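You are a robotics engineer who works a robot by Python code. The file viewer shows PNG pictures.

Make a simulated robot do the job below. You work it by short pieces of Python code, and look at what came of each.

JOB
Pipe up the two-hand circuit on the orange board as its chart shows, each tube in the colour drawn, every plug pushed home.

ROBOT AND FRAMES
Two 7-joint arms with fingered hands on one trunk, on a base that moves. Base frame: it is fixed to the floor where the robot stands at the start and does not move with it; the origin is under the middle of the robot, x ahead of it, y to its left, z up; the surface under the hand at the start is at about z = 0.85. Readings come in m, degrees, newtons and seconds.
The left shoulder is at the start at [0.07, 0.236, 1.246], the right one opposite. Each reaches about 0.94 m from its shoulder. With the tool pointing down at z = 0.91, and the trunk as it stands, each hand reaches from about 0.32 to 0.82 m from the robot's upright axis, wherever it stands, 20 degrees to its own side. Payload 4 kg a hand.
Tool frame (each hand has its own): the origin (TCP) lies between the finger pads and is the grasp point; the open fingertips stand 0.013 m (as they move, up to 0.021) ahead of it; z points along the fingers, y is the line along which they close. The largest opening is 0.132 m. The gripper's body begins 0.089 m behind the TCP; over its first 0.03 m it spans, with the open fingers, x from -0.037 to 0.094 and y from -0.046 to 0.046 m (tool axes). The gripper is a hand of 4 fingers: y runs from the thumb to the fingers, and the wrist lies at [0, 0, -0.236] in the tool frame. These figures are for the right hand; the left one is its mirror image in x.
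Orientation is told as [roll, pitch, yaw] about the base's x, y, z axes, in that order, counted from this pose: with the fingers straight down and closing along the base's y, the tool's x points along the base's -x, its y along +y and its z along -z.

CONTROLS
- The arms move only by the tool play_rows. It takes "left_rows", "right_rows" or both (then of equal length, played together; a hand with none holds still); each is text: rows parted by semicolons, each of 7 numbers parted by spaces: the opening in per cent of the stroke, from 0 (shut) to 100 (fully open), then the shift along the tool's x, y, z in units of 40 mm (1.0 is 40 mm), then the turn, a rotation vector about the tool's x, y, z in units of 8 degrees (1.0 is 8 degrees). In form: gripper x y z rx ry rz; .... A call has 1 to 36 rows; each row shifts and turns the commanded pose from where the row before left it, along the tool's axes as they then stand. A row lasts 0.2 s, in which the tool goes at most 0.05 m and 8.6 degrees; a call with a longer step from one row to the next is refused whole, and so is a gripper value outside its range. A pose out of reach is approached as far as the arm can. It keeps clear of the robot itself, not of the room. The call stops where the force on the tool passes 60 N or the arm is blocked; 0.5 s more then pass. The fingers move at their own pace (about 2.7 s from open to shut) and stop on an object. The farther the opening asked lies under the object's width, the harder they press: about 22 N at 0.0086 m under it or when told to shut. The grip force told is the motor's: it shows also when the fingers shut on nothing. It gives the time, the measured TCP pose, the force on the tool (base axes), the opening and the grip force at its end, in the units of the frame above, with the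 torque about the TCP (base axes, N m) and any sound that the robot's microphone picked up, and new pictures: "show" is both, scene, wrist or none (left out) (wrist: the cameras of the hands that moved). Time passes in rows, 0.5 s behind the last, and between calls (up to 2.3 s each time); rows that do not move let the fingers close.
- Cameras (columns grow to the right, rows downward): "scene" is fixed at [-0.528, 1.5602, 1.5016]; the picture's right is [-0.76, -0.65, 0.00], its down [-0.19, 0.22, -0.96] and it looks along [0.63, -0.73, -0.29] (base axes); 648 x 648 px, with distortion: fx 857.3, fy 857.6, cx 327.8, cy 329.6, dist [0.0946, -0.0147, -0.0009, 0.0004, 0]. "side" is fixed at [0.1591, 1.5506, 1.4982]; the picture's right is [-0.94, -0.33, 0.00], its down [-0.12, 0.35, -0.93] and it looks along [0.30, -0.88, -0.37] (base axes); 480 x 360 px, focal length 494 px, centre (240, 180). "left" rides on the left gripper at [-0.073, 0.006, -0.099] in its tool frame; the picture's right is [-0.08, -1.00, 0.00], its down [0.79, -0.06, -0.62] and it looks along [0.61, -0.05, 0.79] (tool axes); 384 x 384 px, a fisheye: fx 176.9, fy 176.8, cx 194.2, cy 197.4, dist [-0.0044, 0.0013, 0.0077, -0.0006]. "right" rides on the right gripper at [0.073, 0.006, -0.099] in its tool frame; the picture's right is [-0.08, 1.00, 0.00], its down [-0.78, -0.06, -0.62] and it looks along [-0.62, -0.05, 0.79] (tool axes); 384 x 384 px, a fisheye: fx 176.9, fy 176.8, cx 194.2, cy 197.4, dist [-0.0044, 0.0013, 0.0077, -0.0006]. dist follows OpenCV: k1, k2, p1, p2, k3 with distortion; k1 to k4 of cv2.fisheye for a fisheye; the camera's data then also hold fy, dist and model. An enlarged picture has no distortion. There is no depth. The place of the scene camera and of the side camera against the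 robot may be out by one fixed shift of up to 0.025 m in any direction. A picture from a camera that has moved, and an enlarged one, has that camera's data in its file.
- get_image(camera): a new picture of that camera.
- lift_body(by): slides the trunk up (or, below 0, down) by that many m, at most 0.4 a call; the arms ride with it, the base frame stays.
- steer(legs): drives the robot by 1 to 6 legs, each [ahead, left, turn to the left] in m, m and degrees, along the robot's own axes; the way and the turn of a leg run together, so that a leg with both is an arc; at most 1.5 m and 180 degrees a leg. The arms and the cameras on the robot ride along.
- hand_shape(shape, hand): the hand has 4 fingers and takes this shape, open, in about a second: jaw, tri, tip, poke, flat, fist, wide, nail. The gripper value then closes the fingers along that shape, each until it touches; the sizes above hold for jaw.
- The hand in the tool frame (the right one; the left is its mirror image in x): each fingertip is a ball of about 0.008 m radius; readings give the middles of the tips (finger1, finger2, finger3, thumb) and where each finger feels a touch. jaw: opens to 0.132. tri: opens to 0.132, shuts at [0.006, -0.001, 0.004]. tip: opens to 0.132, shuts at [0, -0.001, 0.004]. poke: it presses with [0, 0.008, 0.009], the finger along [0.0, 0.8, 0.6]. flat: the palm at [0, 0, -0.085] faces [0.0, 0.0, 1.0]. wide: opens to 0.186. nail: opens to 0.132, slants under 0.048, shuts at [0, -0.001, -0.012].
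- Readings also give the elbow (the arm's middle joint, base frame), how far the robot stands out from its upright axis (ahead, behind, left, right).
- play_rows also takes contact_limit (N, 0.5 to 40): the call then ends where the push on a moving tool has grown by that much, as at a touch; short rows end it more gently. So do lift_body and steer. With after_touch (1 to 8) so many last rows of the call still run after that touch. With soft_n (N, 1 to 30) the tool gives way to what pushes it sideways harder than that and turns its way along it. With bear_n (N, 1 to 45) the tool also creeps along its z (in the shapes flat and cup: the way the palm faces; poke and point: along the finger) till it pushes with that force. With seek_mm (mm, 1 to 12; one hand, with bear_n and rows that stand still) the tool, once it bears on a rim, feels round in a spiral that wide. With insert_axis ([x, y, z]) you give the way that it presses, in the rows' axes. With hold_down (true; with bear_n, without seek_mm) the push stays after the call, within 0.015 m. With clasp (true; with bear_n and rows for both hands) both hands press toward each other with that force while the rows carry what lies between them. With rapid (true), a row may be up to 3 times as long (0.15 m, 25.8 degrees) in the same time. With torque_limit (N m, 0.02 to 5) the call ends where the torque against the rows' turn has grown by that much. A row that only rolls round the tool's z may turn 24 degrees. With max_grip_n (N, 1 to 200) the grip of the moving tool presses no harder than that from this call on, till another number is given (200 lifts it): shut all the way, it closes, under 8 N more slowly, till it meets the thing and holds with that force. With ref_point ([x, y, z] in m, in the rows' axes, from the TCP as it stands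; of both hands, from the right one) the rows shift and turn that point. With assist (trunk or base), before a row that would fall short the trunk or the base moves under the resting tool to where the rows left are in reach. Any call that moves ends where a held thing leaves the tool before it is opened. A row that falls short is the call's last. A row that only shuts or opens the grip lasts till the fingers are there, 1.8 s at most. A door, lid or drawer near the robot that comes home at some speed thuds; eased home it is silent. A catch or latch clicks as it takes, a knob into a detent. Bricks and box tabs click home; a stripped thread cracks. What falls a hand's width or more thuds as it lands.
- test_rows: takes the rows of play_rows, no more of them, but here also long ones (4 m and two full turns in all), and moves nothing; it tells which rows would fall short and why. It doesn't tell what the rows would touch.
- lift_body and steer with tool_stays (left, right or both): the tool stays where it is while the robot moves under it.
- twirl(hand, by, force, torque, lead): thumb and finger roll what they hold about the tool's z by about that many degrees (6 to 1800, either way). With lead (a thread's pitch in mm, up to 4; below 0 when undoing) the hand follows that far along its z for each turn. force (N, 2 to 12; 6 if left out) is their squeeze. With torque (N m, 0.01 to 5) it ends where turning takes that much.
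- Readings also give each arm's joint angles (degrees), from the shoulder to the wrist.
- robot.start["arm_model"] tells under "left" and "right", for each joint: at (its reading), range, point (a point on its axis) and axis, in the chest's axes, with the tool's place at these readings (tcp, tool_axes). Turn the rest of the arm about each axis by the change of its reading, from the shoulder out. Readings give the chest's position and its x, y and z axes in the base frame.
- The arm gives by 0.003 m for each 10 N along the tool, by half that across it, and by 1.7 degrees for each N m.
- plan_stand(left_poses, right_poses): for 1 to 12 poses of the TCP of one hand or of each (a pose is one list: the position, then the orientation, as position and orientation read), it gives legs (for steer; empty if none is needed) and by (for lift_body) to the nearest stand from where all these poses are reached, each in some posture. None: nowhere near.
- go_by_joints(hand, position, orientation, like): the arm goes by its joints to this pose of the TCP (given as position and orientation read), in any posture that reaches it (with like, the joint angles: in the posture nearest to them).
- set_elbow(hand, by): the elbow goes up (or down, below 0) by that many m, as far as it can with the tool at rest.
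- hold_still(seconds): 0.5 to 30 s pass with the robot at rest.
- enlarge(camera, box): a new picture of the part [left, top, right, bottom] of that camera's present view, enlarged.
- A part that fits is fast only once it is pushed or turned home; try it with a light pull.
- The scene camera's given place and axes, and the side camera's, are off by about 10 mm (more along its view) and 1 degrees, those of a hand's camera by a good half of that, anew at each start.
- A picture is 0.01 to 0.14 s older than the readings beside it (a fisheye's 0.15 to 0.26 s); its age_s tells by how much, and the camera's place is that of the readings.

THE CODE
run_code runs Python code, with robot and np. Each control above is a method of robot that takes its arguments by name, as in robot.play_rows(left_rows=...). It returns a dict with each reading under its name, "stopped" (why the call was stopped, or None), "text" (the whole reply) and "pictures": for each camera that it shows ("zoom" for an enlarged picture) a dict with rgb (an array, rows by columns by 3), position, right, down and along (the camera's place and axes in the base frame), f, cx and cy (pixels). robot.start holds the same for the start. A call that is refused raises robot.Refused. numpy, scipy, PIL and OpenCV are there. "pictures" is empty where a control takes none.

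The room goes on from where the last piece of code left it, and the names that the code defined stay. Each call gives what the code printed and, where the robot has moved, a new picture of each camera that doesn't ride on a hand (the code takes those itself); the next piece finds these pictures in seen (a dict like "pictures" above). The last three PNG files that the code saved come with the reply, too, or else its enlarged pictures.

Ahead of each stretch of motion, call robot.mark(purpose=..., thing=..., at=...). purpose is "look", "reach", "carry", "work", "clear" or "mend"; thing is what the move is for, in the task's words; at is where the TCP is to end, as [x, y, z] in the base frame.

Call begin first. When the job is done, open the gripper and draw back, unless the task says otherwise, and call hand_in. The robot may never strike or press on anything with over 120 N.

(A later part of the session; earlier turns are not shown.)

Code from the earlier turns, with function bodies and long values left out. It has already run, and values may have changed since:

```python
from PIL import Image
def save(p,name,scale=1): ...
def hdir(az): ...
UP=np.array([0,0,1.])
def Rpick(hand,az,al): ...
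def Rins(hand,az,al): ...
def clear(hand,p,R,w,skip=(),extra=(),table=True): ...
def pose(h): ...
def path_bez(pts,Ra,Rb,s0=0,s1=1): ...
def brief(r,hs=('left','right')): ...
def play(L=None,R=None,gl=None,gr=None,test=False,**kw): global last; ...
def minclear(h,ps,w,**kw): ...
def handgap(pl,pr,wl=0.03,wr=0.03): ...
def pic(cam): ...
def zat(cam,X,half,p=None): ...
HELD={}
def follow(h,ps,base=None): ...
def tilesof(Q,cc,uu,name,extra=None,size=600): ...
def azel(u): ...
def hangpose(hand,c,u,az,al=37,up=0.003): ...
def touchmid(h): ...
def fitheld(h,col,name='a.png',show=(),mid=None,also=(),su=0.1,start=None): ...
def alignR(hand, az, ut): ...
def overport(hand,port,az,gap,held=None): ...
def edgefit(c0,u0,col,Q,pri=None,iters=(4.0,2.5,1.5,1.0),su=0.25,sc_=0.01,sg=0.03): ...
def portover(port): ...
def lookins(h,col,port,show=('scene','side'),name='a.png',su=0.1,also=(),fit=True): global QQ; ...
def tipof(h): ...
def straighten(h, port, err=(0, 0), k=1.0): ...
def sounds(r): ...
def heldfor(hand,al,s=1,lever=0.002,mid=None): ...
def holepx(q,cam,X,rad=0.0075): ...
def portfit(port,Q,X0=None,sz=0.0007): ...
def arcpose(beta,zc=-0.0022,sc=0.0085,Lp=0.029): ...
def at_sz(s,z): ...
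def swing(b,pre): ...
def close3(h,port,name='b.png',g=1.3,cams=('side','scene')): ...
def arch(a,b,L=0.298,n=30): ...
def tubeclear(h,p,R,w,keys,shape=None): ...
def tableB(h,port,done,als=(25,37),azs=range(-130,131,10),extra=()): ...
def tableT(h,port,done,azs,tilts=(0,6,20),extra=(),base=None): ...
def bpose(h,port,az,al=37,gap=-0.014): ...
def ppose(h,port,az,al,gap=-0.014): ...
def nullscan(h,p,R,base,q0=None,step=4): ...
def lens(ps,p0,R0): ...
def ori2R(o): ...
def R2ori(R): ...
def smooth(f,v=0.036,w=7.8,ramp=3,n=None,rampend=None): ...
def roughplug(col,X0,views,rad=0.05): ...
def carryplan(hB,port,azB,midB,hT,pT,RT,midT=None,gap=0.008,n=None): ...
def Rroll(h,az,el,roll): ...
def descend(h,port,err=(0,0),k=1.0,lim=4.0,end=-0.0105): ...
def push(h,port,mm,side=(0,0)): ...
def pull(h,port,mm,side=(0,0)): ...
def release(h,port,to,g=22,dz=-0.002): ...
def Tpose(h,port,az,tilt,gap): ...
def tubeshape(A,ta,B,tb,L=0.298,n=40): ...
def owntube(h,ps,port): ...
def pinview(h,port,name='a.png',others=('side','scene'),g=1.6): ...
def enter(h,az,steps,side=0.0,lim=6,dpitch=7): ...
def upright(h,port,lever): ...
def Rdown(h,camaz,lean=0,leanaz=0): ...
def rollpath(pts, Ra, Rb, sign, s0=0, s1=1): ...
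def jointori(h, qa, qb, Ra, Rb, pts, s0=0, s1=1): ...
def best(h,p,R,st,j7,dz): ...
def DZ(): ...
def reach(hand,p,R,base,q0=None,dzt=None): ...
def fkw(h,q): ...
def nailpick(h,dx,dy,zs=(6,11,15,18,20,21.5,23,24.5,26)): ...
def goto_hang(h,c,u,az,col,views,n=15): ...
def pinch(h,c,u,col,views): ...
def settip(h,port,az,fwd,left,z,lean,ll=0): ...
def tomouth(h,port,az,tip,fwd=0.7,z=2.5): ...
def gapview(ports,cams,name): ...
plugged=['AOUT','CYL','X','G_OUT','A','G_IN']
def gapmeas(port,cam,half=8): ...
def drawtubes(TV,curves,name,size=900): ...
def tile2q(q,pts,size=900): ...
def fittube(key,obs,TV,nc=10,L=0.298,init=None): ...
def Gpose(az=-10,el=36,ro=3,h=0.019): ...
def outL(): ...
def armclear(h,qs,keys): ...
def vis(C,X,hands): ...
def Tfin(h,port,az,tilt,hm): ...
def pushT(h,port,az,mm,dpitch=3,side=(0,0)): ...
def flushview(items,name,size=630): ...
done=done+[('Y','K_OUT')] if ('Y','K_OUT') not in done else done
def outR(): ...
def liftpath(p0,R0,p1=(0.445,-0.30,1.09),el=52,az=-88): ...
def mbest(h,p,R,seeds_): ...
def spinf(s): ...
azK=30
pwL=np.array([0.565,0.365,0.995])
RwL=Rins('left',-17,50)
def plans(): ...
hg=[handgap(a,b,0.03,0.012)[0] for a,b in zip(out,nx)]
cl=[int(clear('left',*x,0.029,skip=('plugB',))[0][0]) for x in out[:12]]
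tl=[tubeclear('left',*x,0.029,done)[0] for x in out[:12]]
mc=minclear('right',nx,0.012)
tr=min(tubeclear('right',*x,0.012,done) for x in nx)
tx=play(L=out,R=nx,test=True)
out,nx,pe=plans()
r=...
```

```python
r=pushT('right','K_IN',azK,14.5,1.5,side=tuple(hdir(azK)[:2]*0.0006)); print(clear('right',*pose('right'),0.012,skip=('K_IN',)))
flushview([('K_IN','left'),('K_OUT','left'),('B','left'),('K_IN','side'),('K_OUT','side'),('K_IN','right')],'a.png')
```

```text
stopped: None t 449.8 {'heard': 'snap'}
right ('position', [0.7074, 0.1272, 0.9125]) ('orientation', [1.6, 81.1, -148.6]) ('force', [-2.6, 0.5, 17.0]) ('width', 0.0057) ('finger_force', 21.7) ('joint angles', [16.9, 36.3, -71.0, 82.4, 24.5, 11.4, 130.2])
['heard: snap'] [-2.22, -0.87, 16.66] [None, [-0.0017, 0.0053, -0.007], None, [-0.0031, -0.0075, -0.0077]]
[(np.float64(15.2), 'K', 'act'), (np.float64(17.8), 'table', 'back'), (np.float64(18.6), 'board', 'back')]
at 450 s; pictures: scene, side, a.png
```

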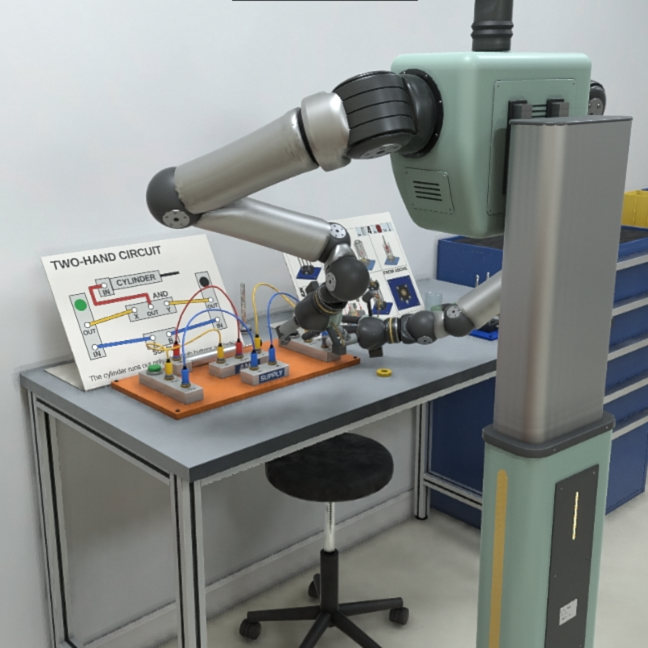

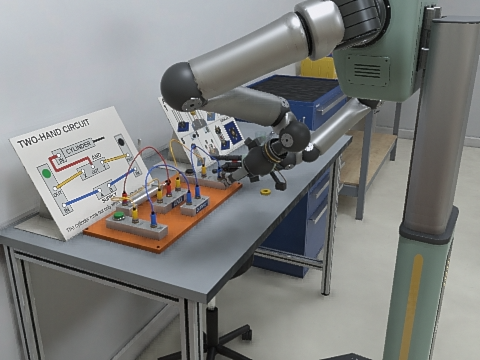

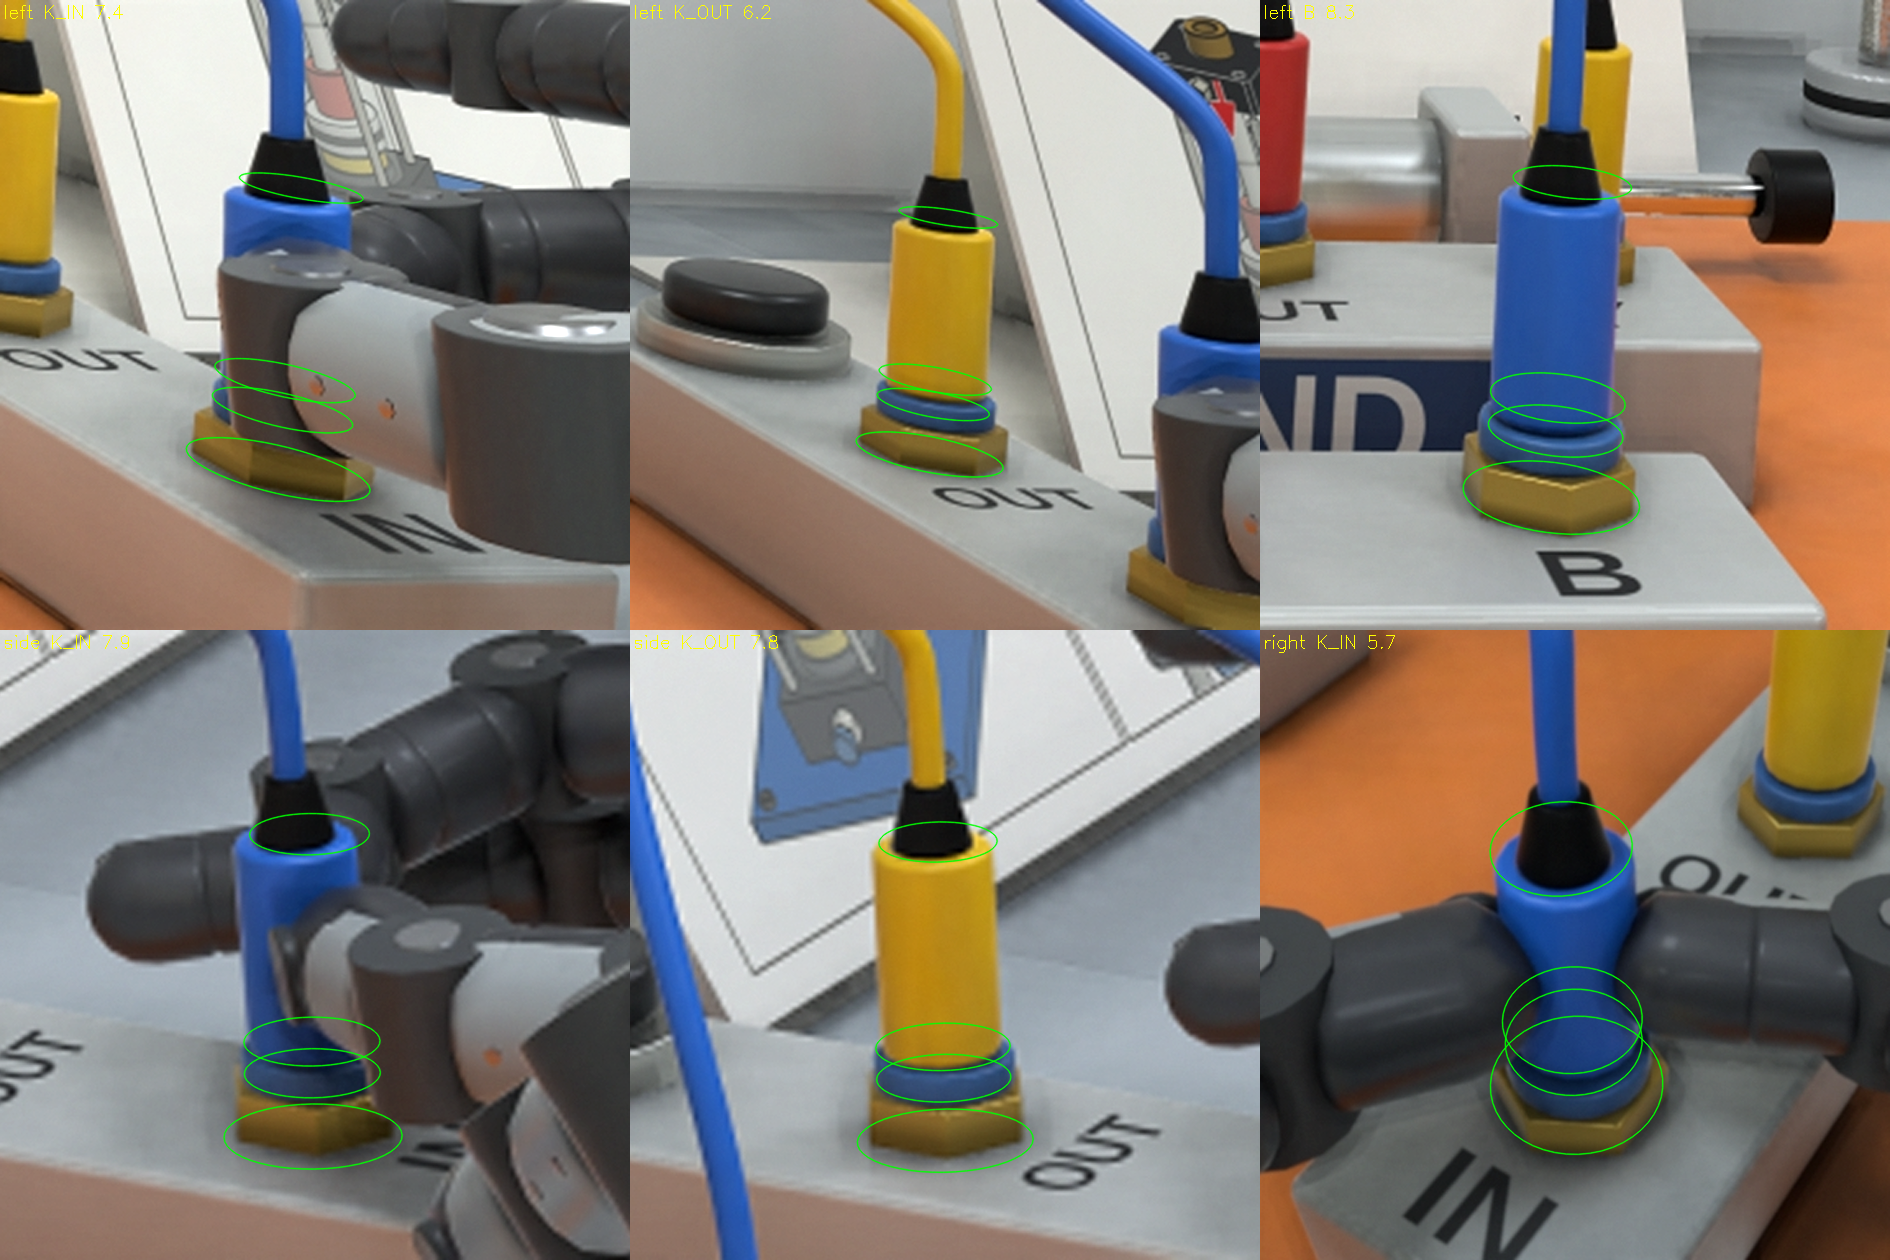

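```python
r=pull('right','K_IN',12.0); plugged.append('K_IN')
if ('B','K_IN') not in done: done=done+[('B','K_IN')]
pendR=np.array([0.555,0.02,1.01]); RendR=Rpick('right',32,22)
def outR():
    pr0,Rr0=pose('right'); return smooth(path_bez([pr0,pr0-Rr0[:,2]*0.07+UP*0.012,pendR-UP*0.03+hdir(30)*0.03,pendR],Rr0,RendR,0.1,1),v=0.026,ramp=4,rampend=4,n=14)
ps=outR(); gr=[18,18,18,18,22]+[min(100,22+9*k) for k in range(1,10)]
print(follow('right',ps),[int(clear('right',p,R,g*0.00132,skip=('plugK_IN',))[0][0]) for (p,R),g in zip(ps,gr)],[tubeclear('right',p,R,g*0.00132,done)[0] for (p,R),g in zip(ps,gr)],min(handgap(pose('left'),x,0.13,0.13) for x in ps))
print(clear('left',*pose('left'),0.13),tubeclear('left',*pose('left'),0.13,done)); print(play(R=ps,gr=gr,test=True)[:100])
```

```text
stopped: None t 451.3 {}
right ('position', [0.7056, 0.1267, 0.9127]) ('orientation', [1.8, 80.3, -148.4]) ('force', [0.7, 0.8, -9.2]) ('width', 0.0048) ('finger_force', 22.2) ('joint angles', [16.7, 37.1, -70.8, 84.1, 24.1, 10.1, 129.7])
[] [1.16, 0.58, -7.5]
([50, 54, 53, 52, 48, 44, 40, 36, 33, 29, 26, 24, 23, 23], array([-32.,  22.,  15., 120., -47.,  -4., 110.])) [10, 14, 23, 35, 45, 56, 69, 82, 95, 107, 117, 126, 131, 133] [18, 20, 26, 38, 57, 76, 96, 115, 134, 154, 171, 183, 191, 194] (116, 'idle', 'act')
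[(np.float64(126.7), 'table', 'idle'), (np.float64(147.4), 'plugA', 'tip'), (np.float64(147.9), 'board', 'tip')] (147, 'A6', 'tip')
every row is in reach
right fingertips at the last pose, as now bent (base frame): [[0.61, -0.053, 1
at 451 s; pictures: scene, side
```

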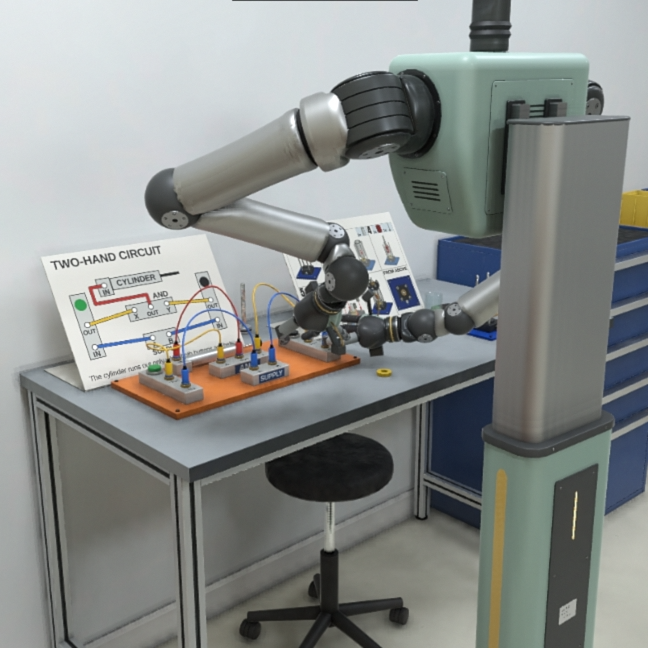

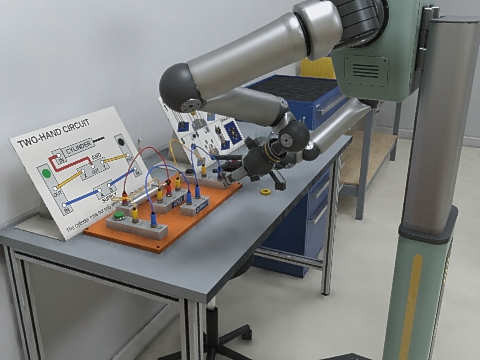

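```python
release('right','K_IN',pendR,g=19,dz=-0.003)
ps=outR(); gr=[19,19,19,19,24]+[min(100,24+9*k) for k in range(1,10)]; L_=[pose('left')]*len(ps); gl=[min(100,22+7*k) for k in range(1,len(ps)+1)]
assert play(L=L_,R=ps,gl=gl,gr=gr,test=True).startswith('every')
r=play(L=L_,R=ps,gl=gl,gr=gr); brief(r); print(sounds(r))
gapview(['G_IN','G_OUT','CYL','X','AOUT'],['side','left','scene'],'a.png'); gapview(['Y','A','B','K_OUT','K_IN'],['side','left','right'],'b.png')
save(zat('side',np.array([0.82,0.32,0.99]),85),'c.png',3.2)
```

```text
stopped: None t 453.2 {}
right ('position', [0.7064, 0.1267, 0.9124]) ('orientation', [1.9, 80.3, -148.3]) ('force', [-0.2, 0.2, 0.0]) ('width', 0.0261) ('finger_force', 0.1) ('joint angles', [16.7, 36.9, -70.7, 83.7, 24.0, 10.3, 129.7])
stopped: None t 456.5 {}
left ('position', [0.5662, 0.3657, 0.9954]) ('orientation', [0.1, 49.7, 163.1]) ('force', [0.0, 0.1, -0.8]) ('width', 0.1067) ('finger_force', 0.0) ('joint angles', [66.7, 36.2, -123.3, 136.7, -68.5, -96.6, 89.8])
right ('position', [0.5546, 0.0192, 1.0107]) ('orientation', [-0.6, 68.1, -148.5]) ('force', [-0.4, 0.4, 0.6]) ('width', 0.0893) ('finger_force', 0.0) ('joint angles', [7.6, 76.0, -70.6, 122.3, 23.5, 0.3, 134.3])
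[]
at 457 s; pictures: scene, side, a.png, b.png, c.png
```

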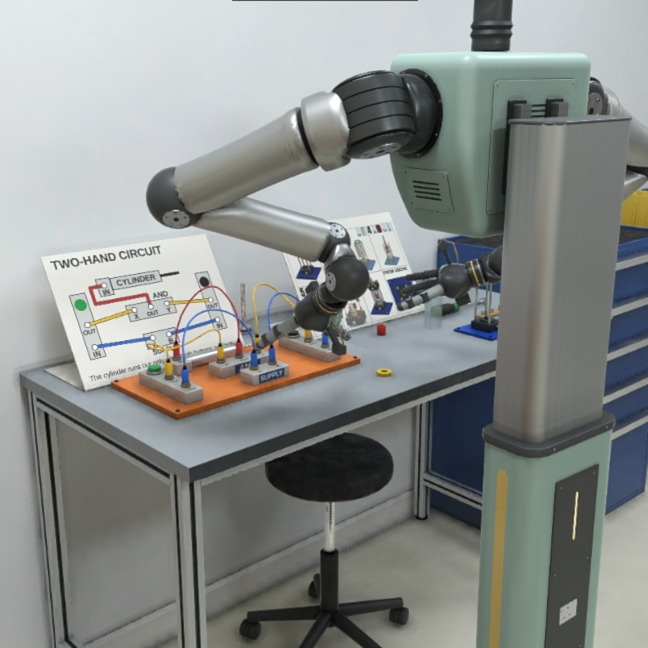

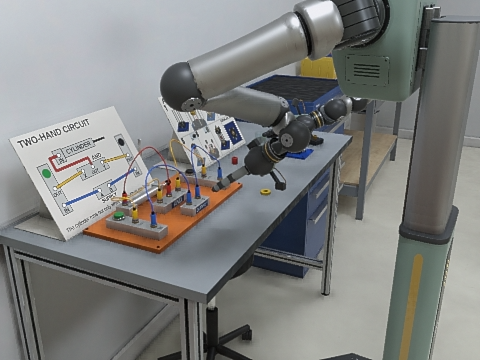

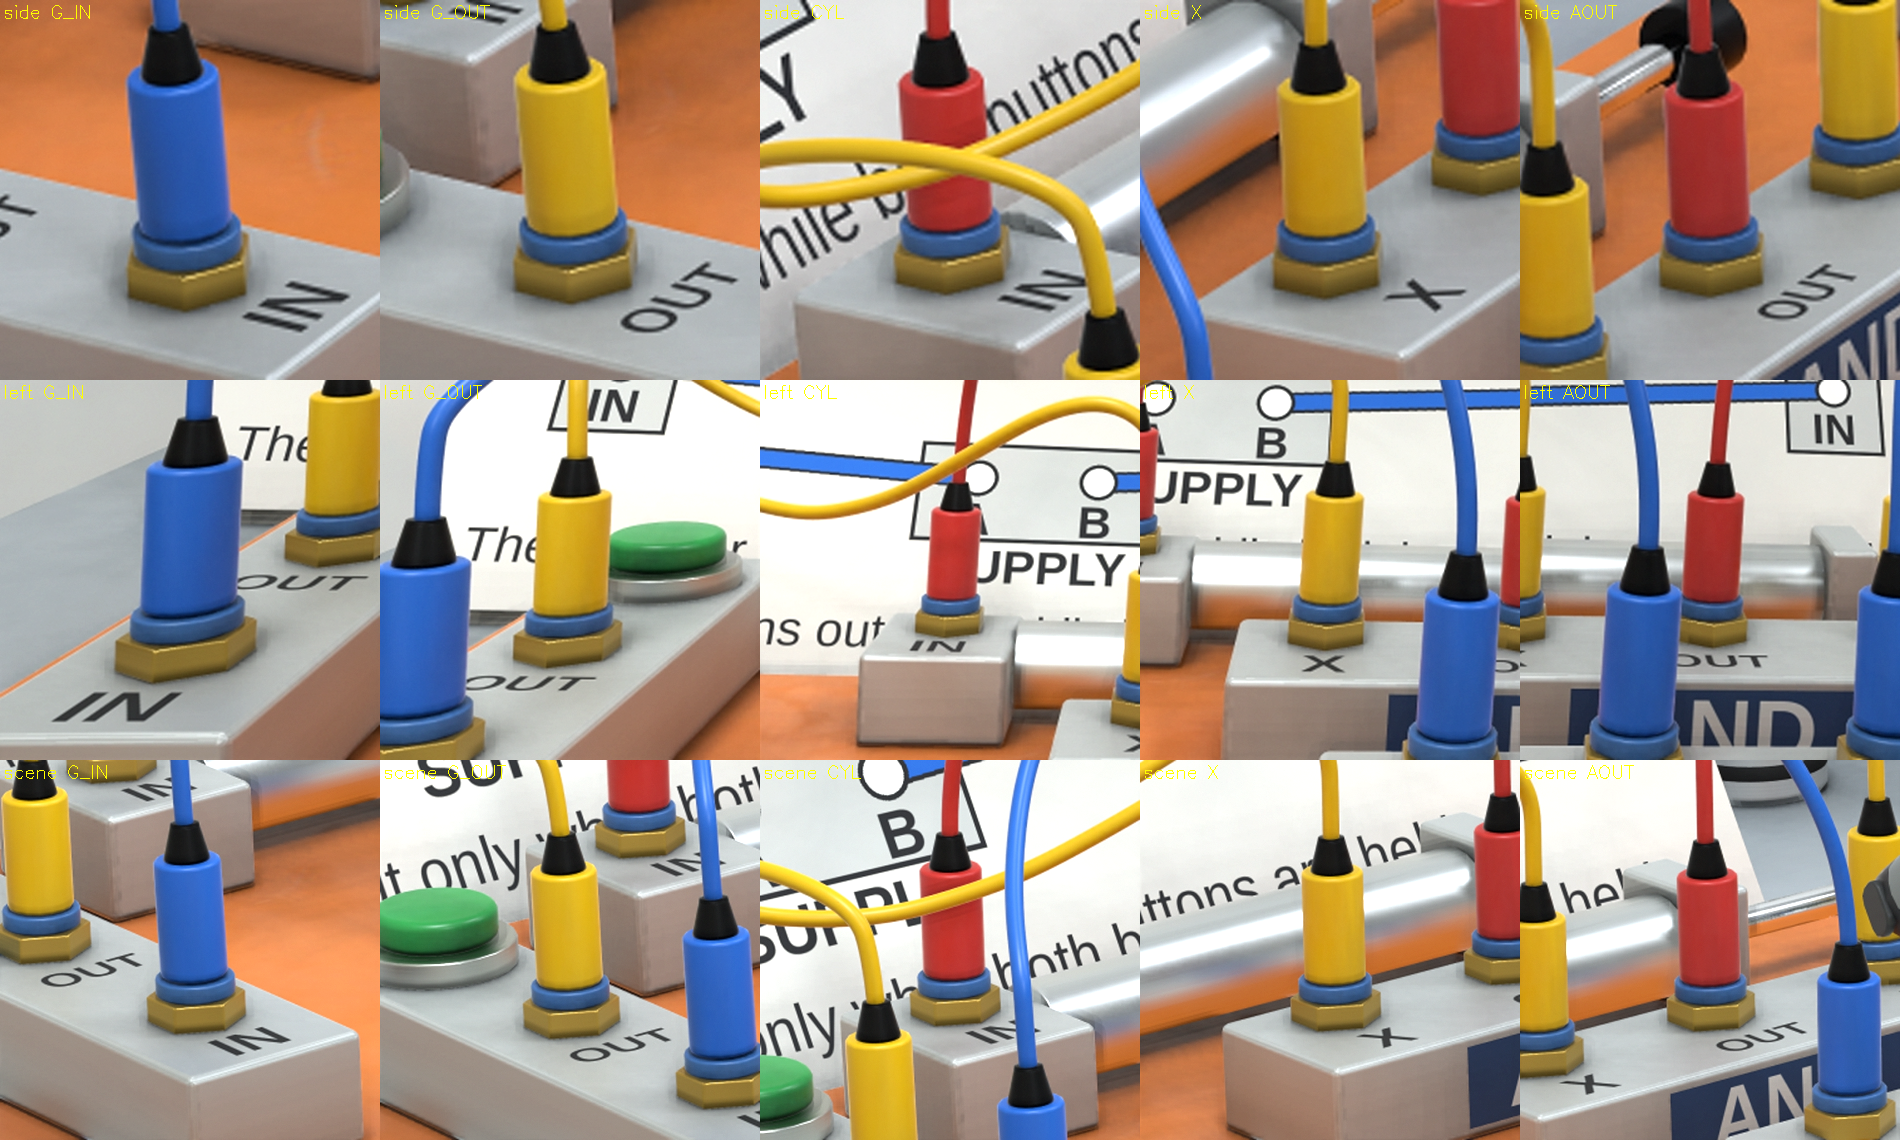

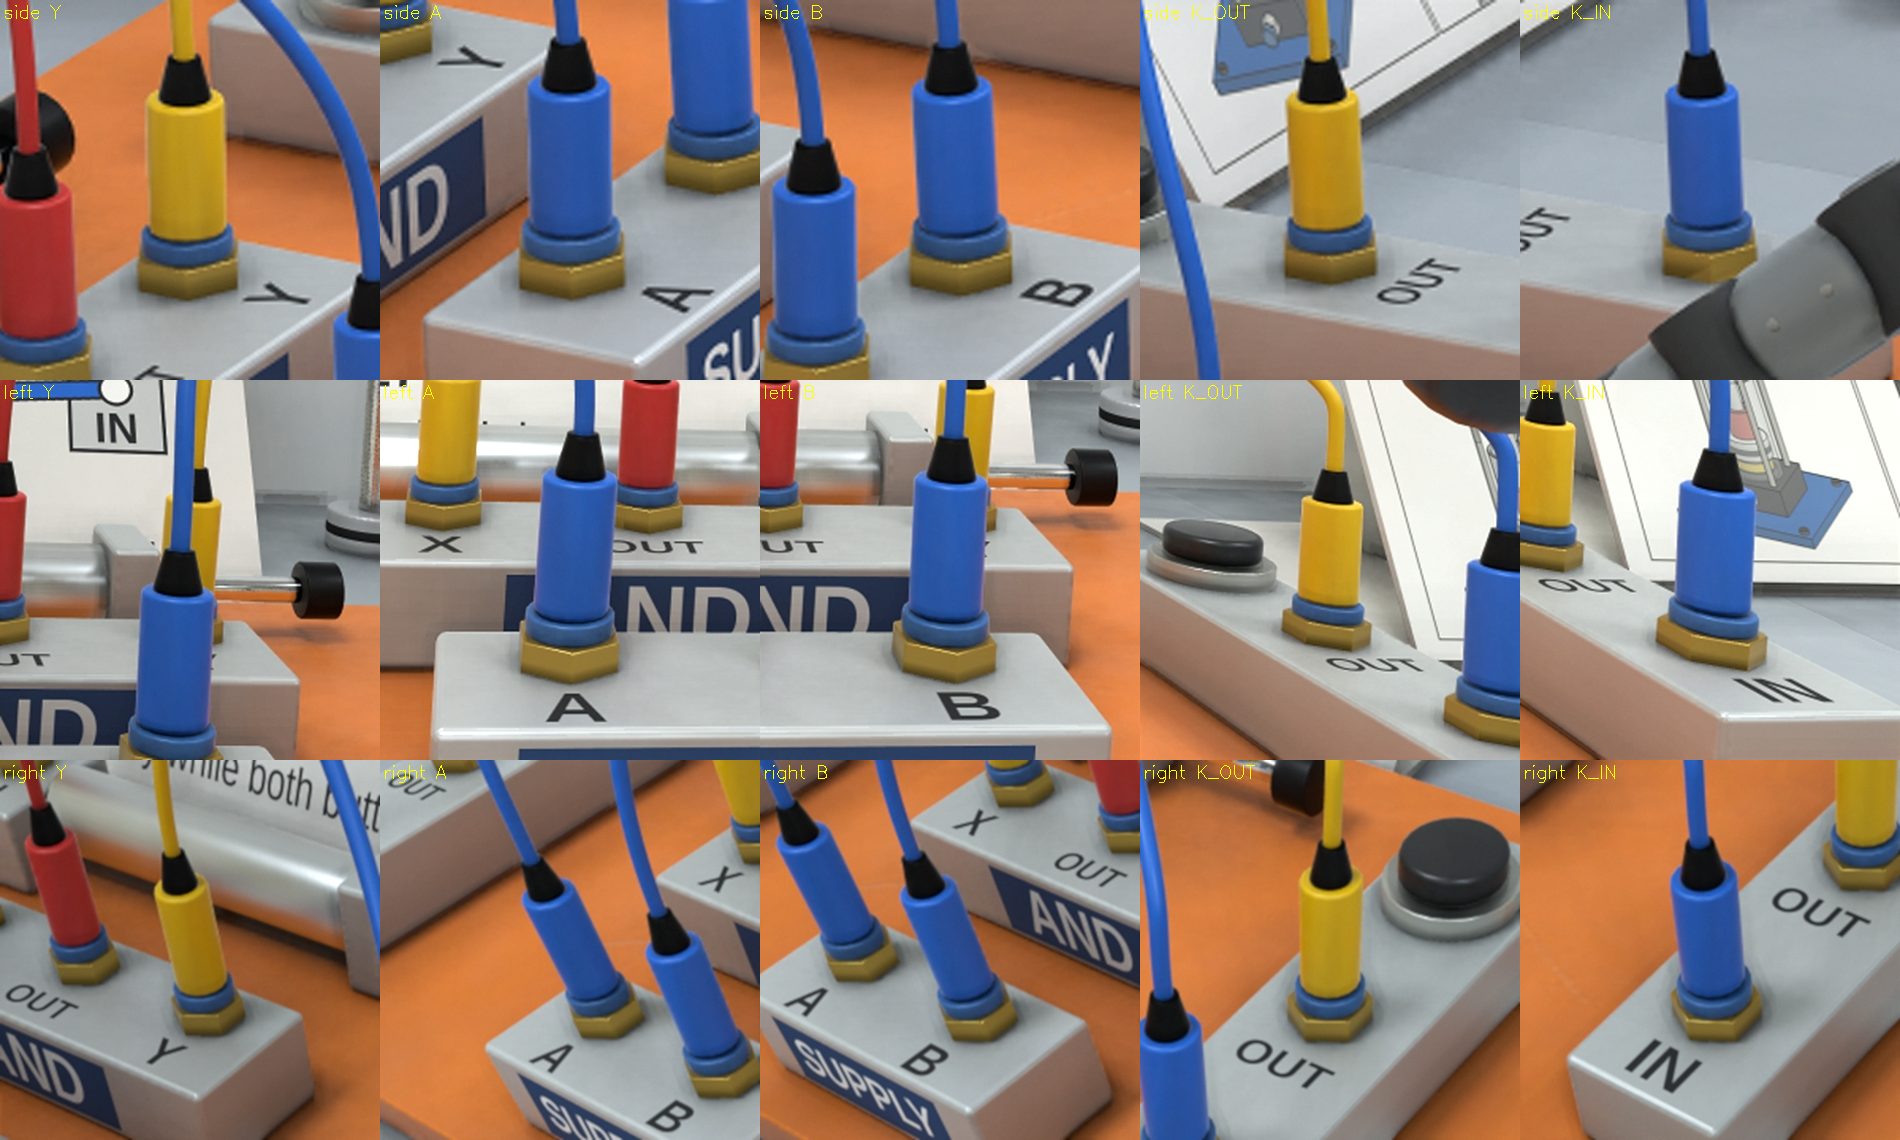

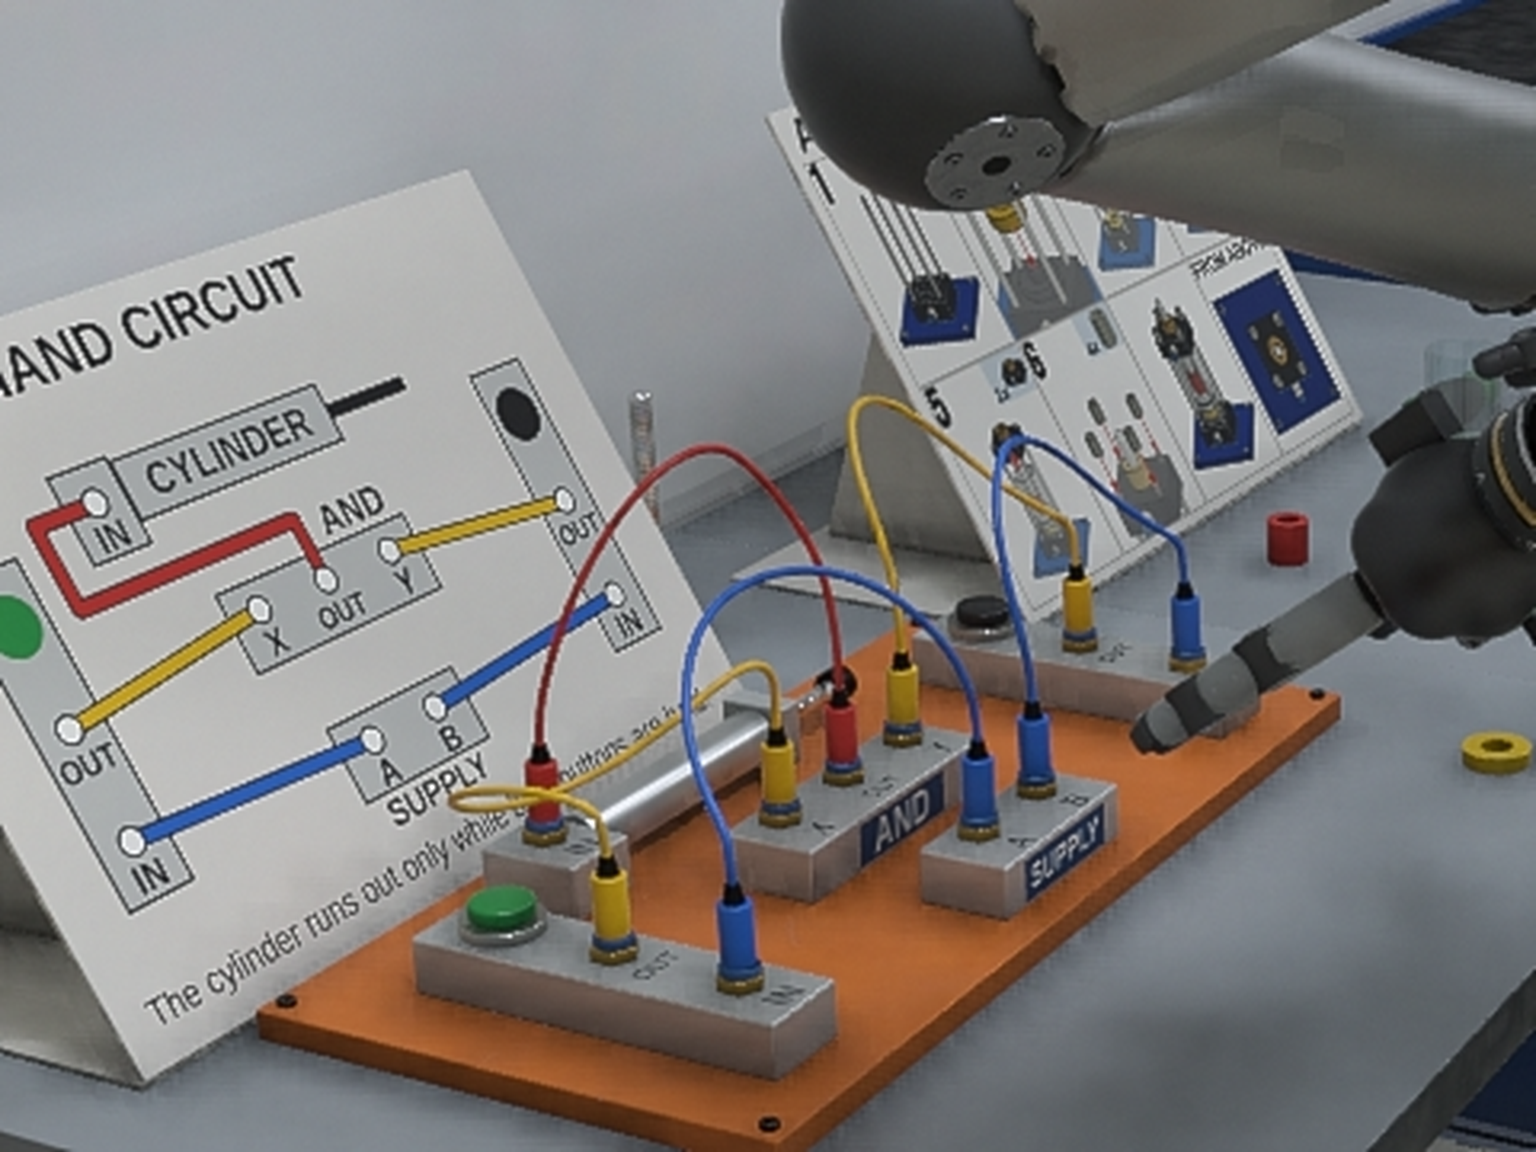

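```python
a=robot.start['pictures']['side']['rgb'][70:270,0:360]; b=pic('side')['rgb'][70:270,0:360]
Image.fromarray(np.vstack([a,b])).resize((1440,1600),Image.LANCZOS).save('a.png')
a=robot.start['pictures']['scene']['rgb'][200:440,20:510]; b=pic('scene')['rgb'][200:440,20:510]
Image.fromarray(np.vstack([a,b])).resize((1715,1680),Image.LANCZOS).save('b.png')
save(pic('right'),'c.png',2.5)
```

```text
at 457 s; pictures: a.png, b.png, c.png
```

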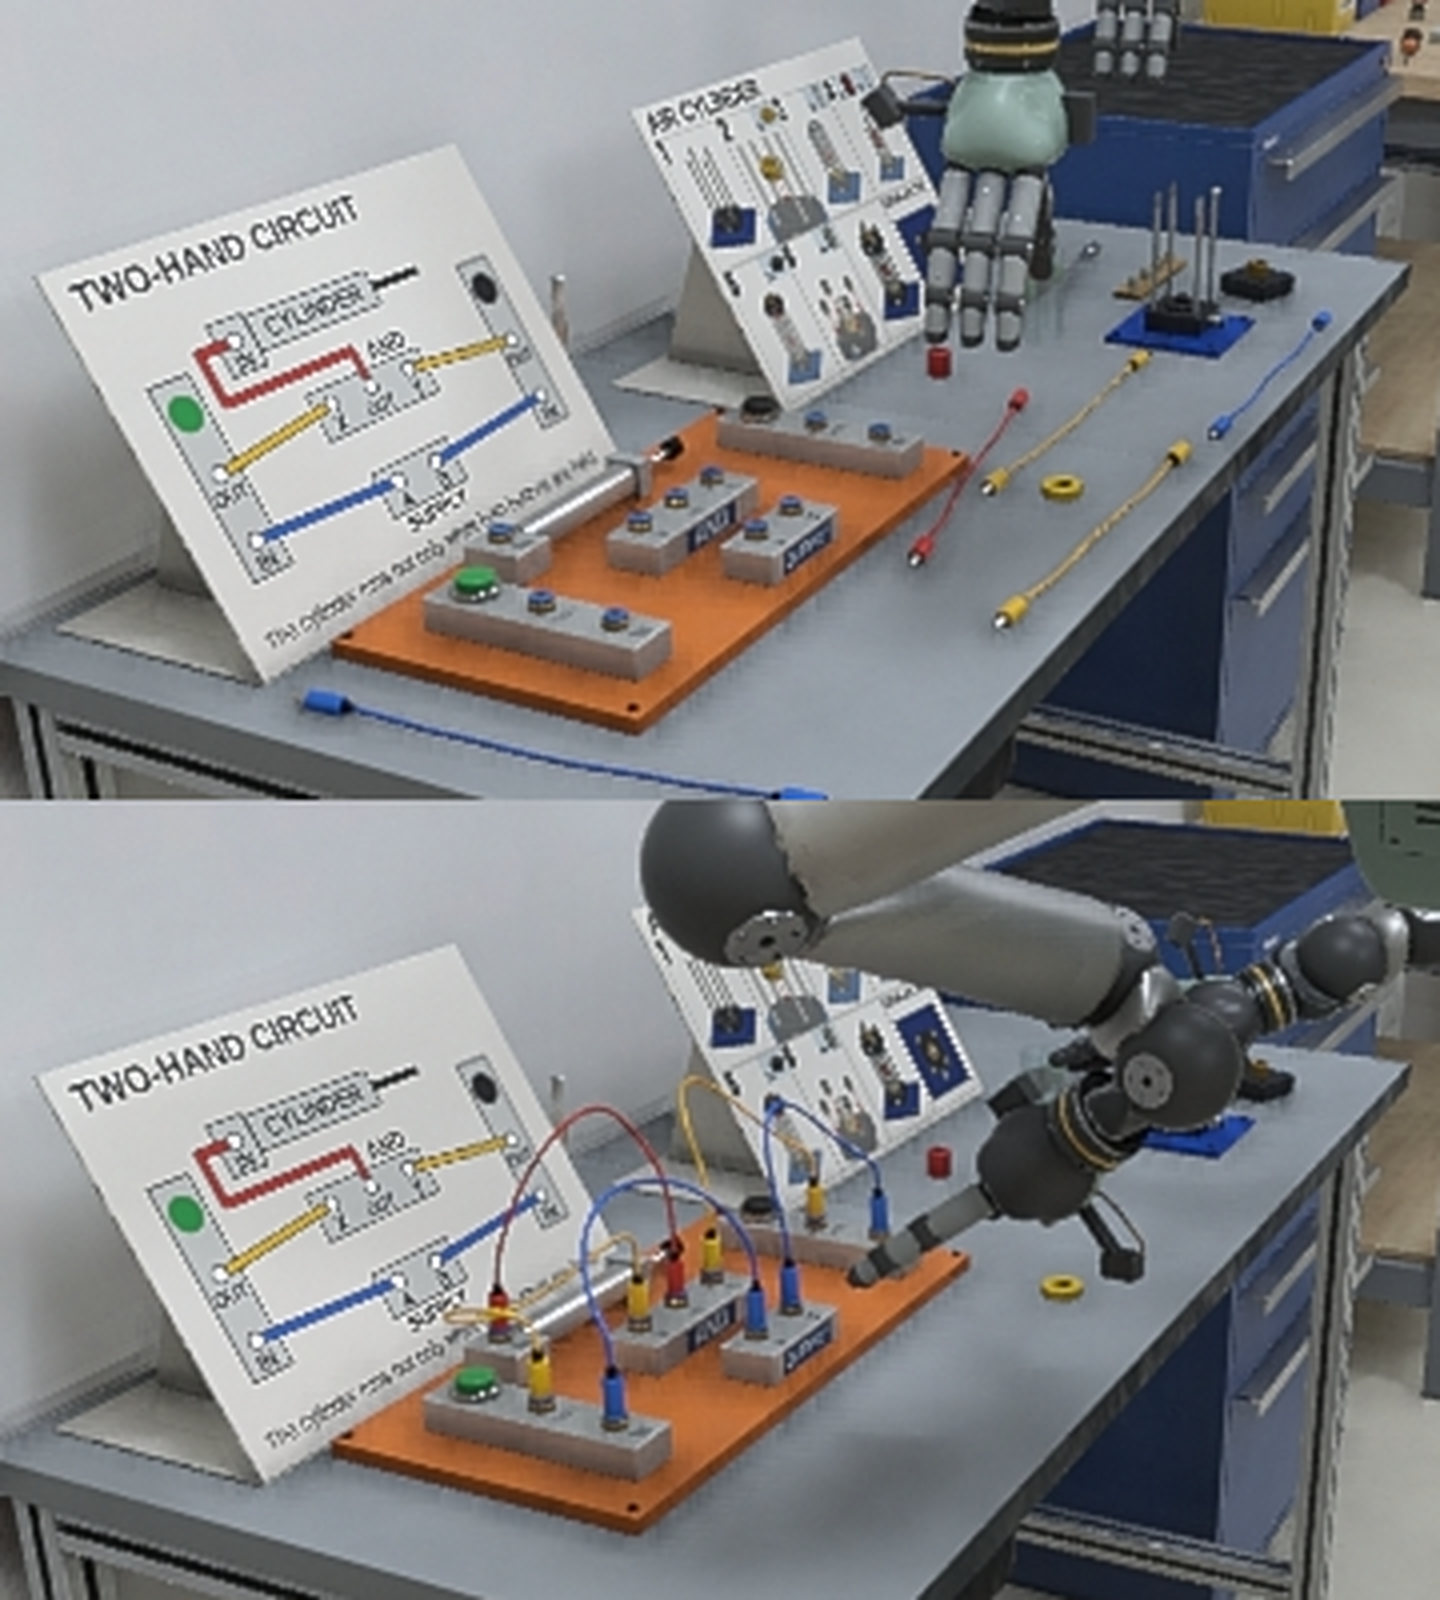

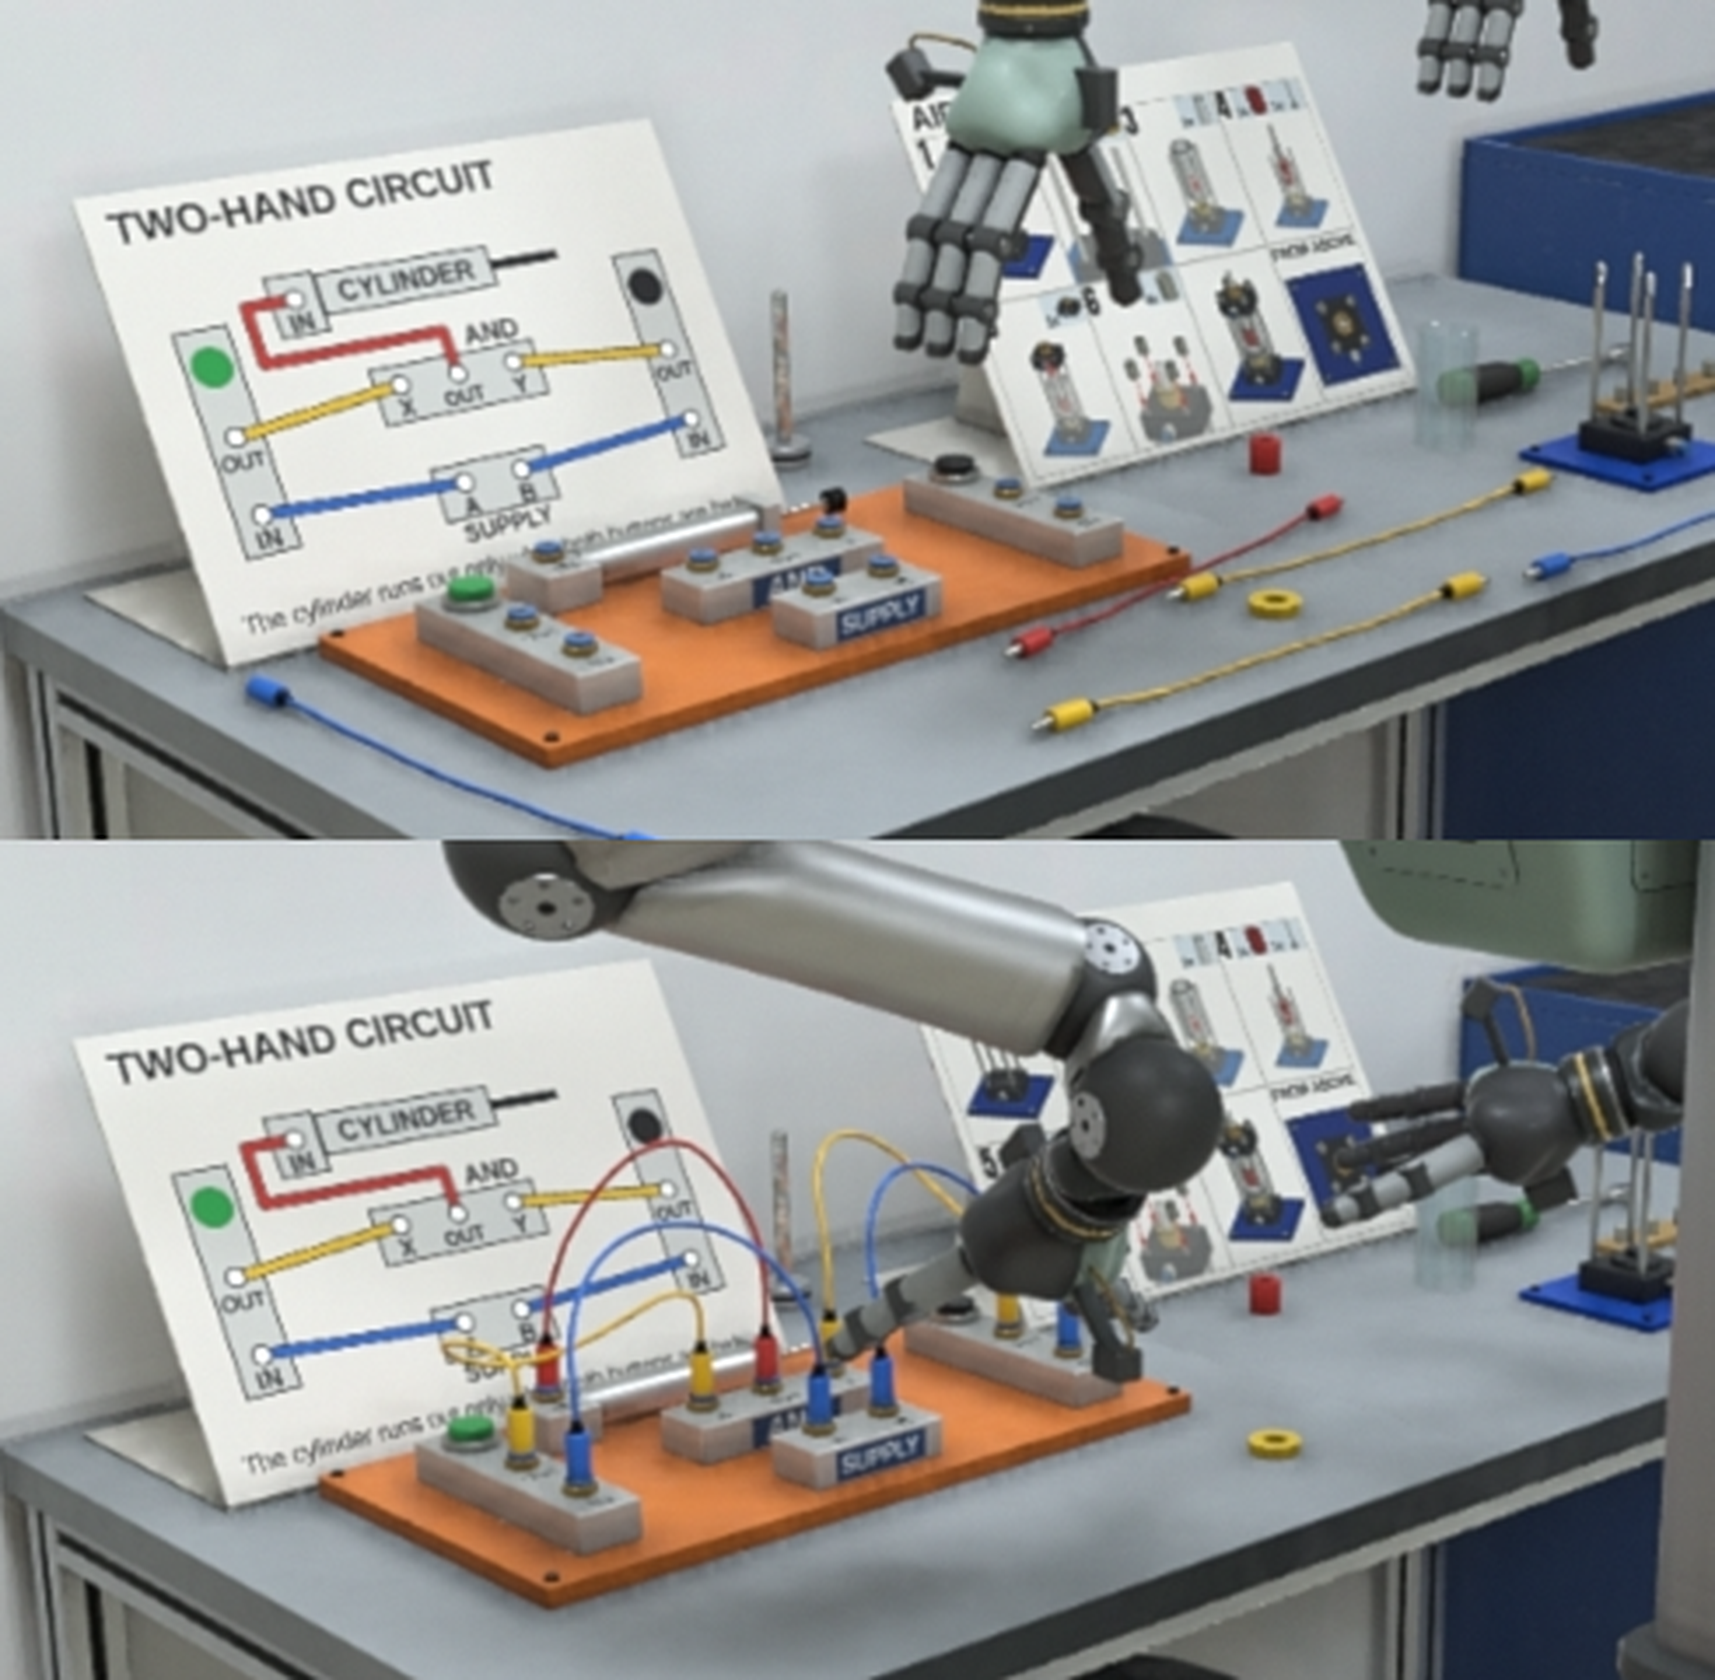

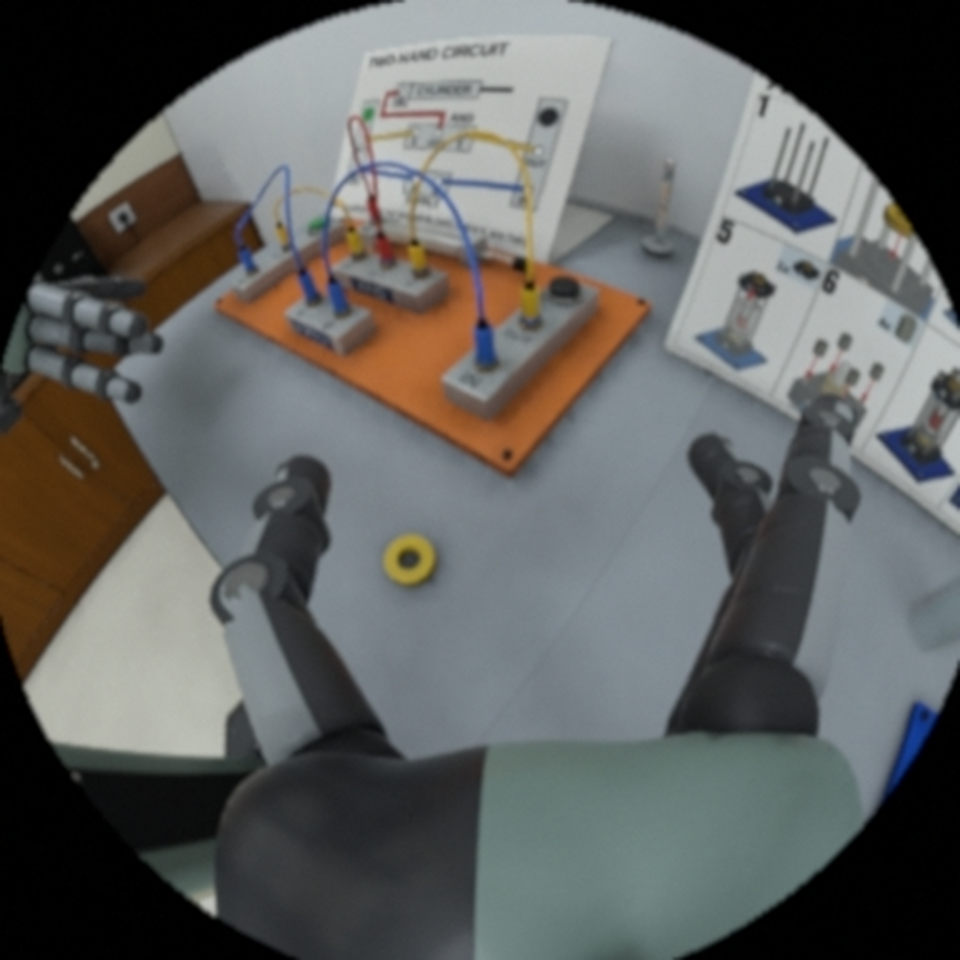

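Request:
hand_in()

```text
Handed in.
```

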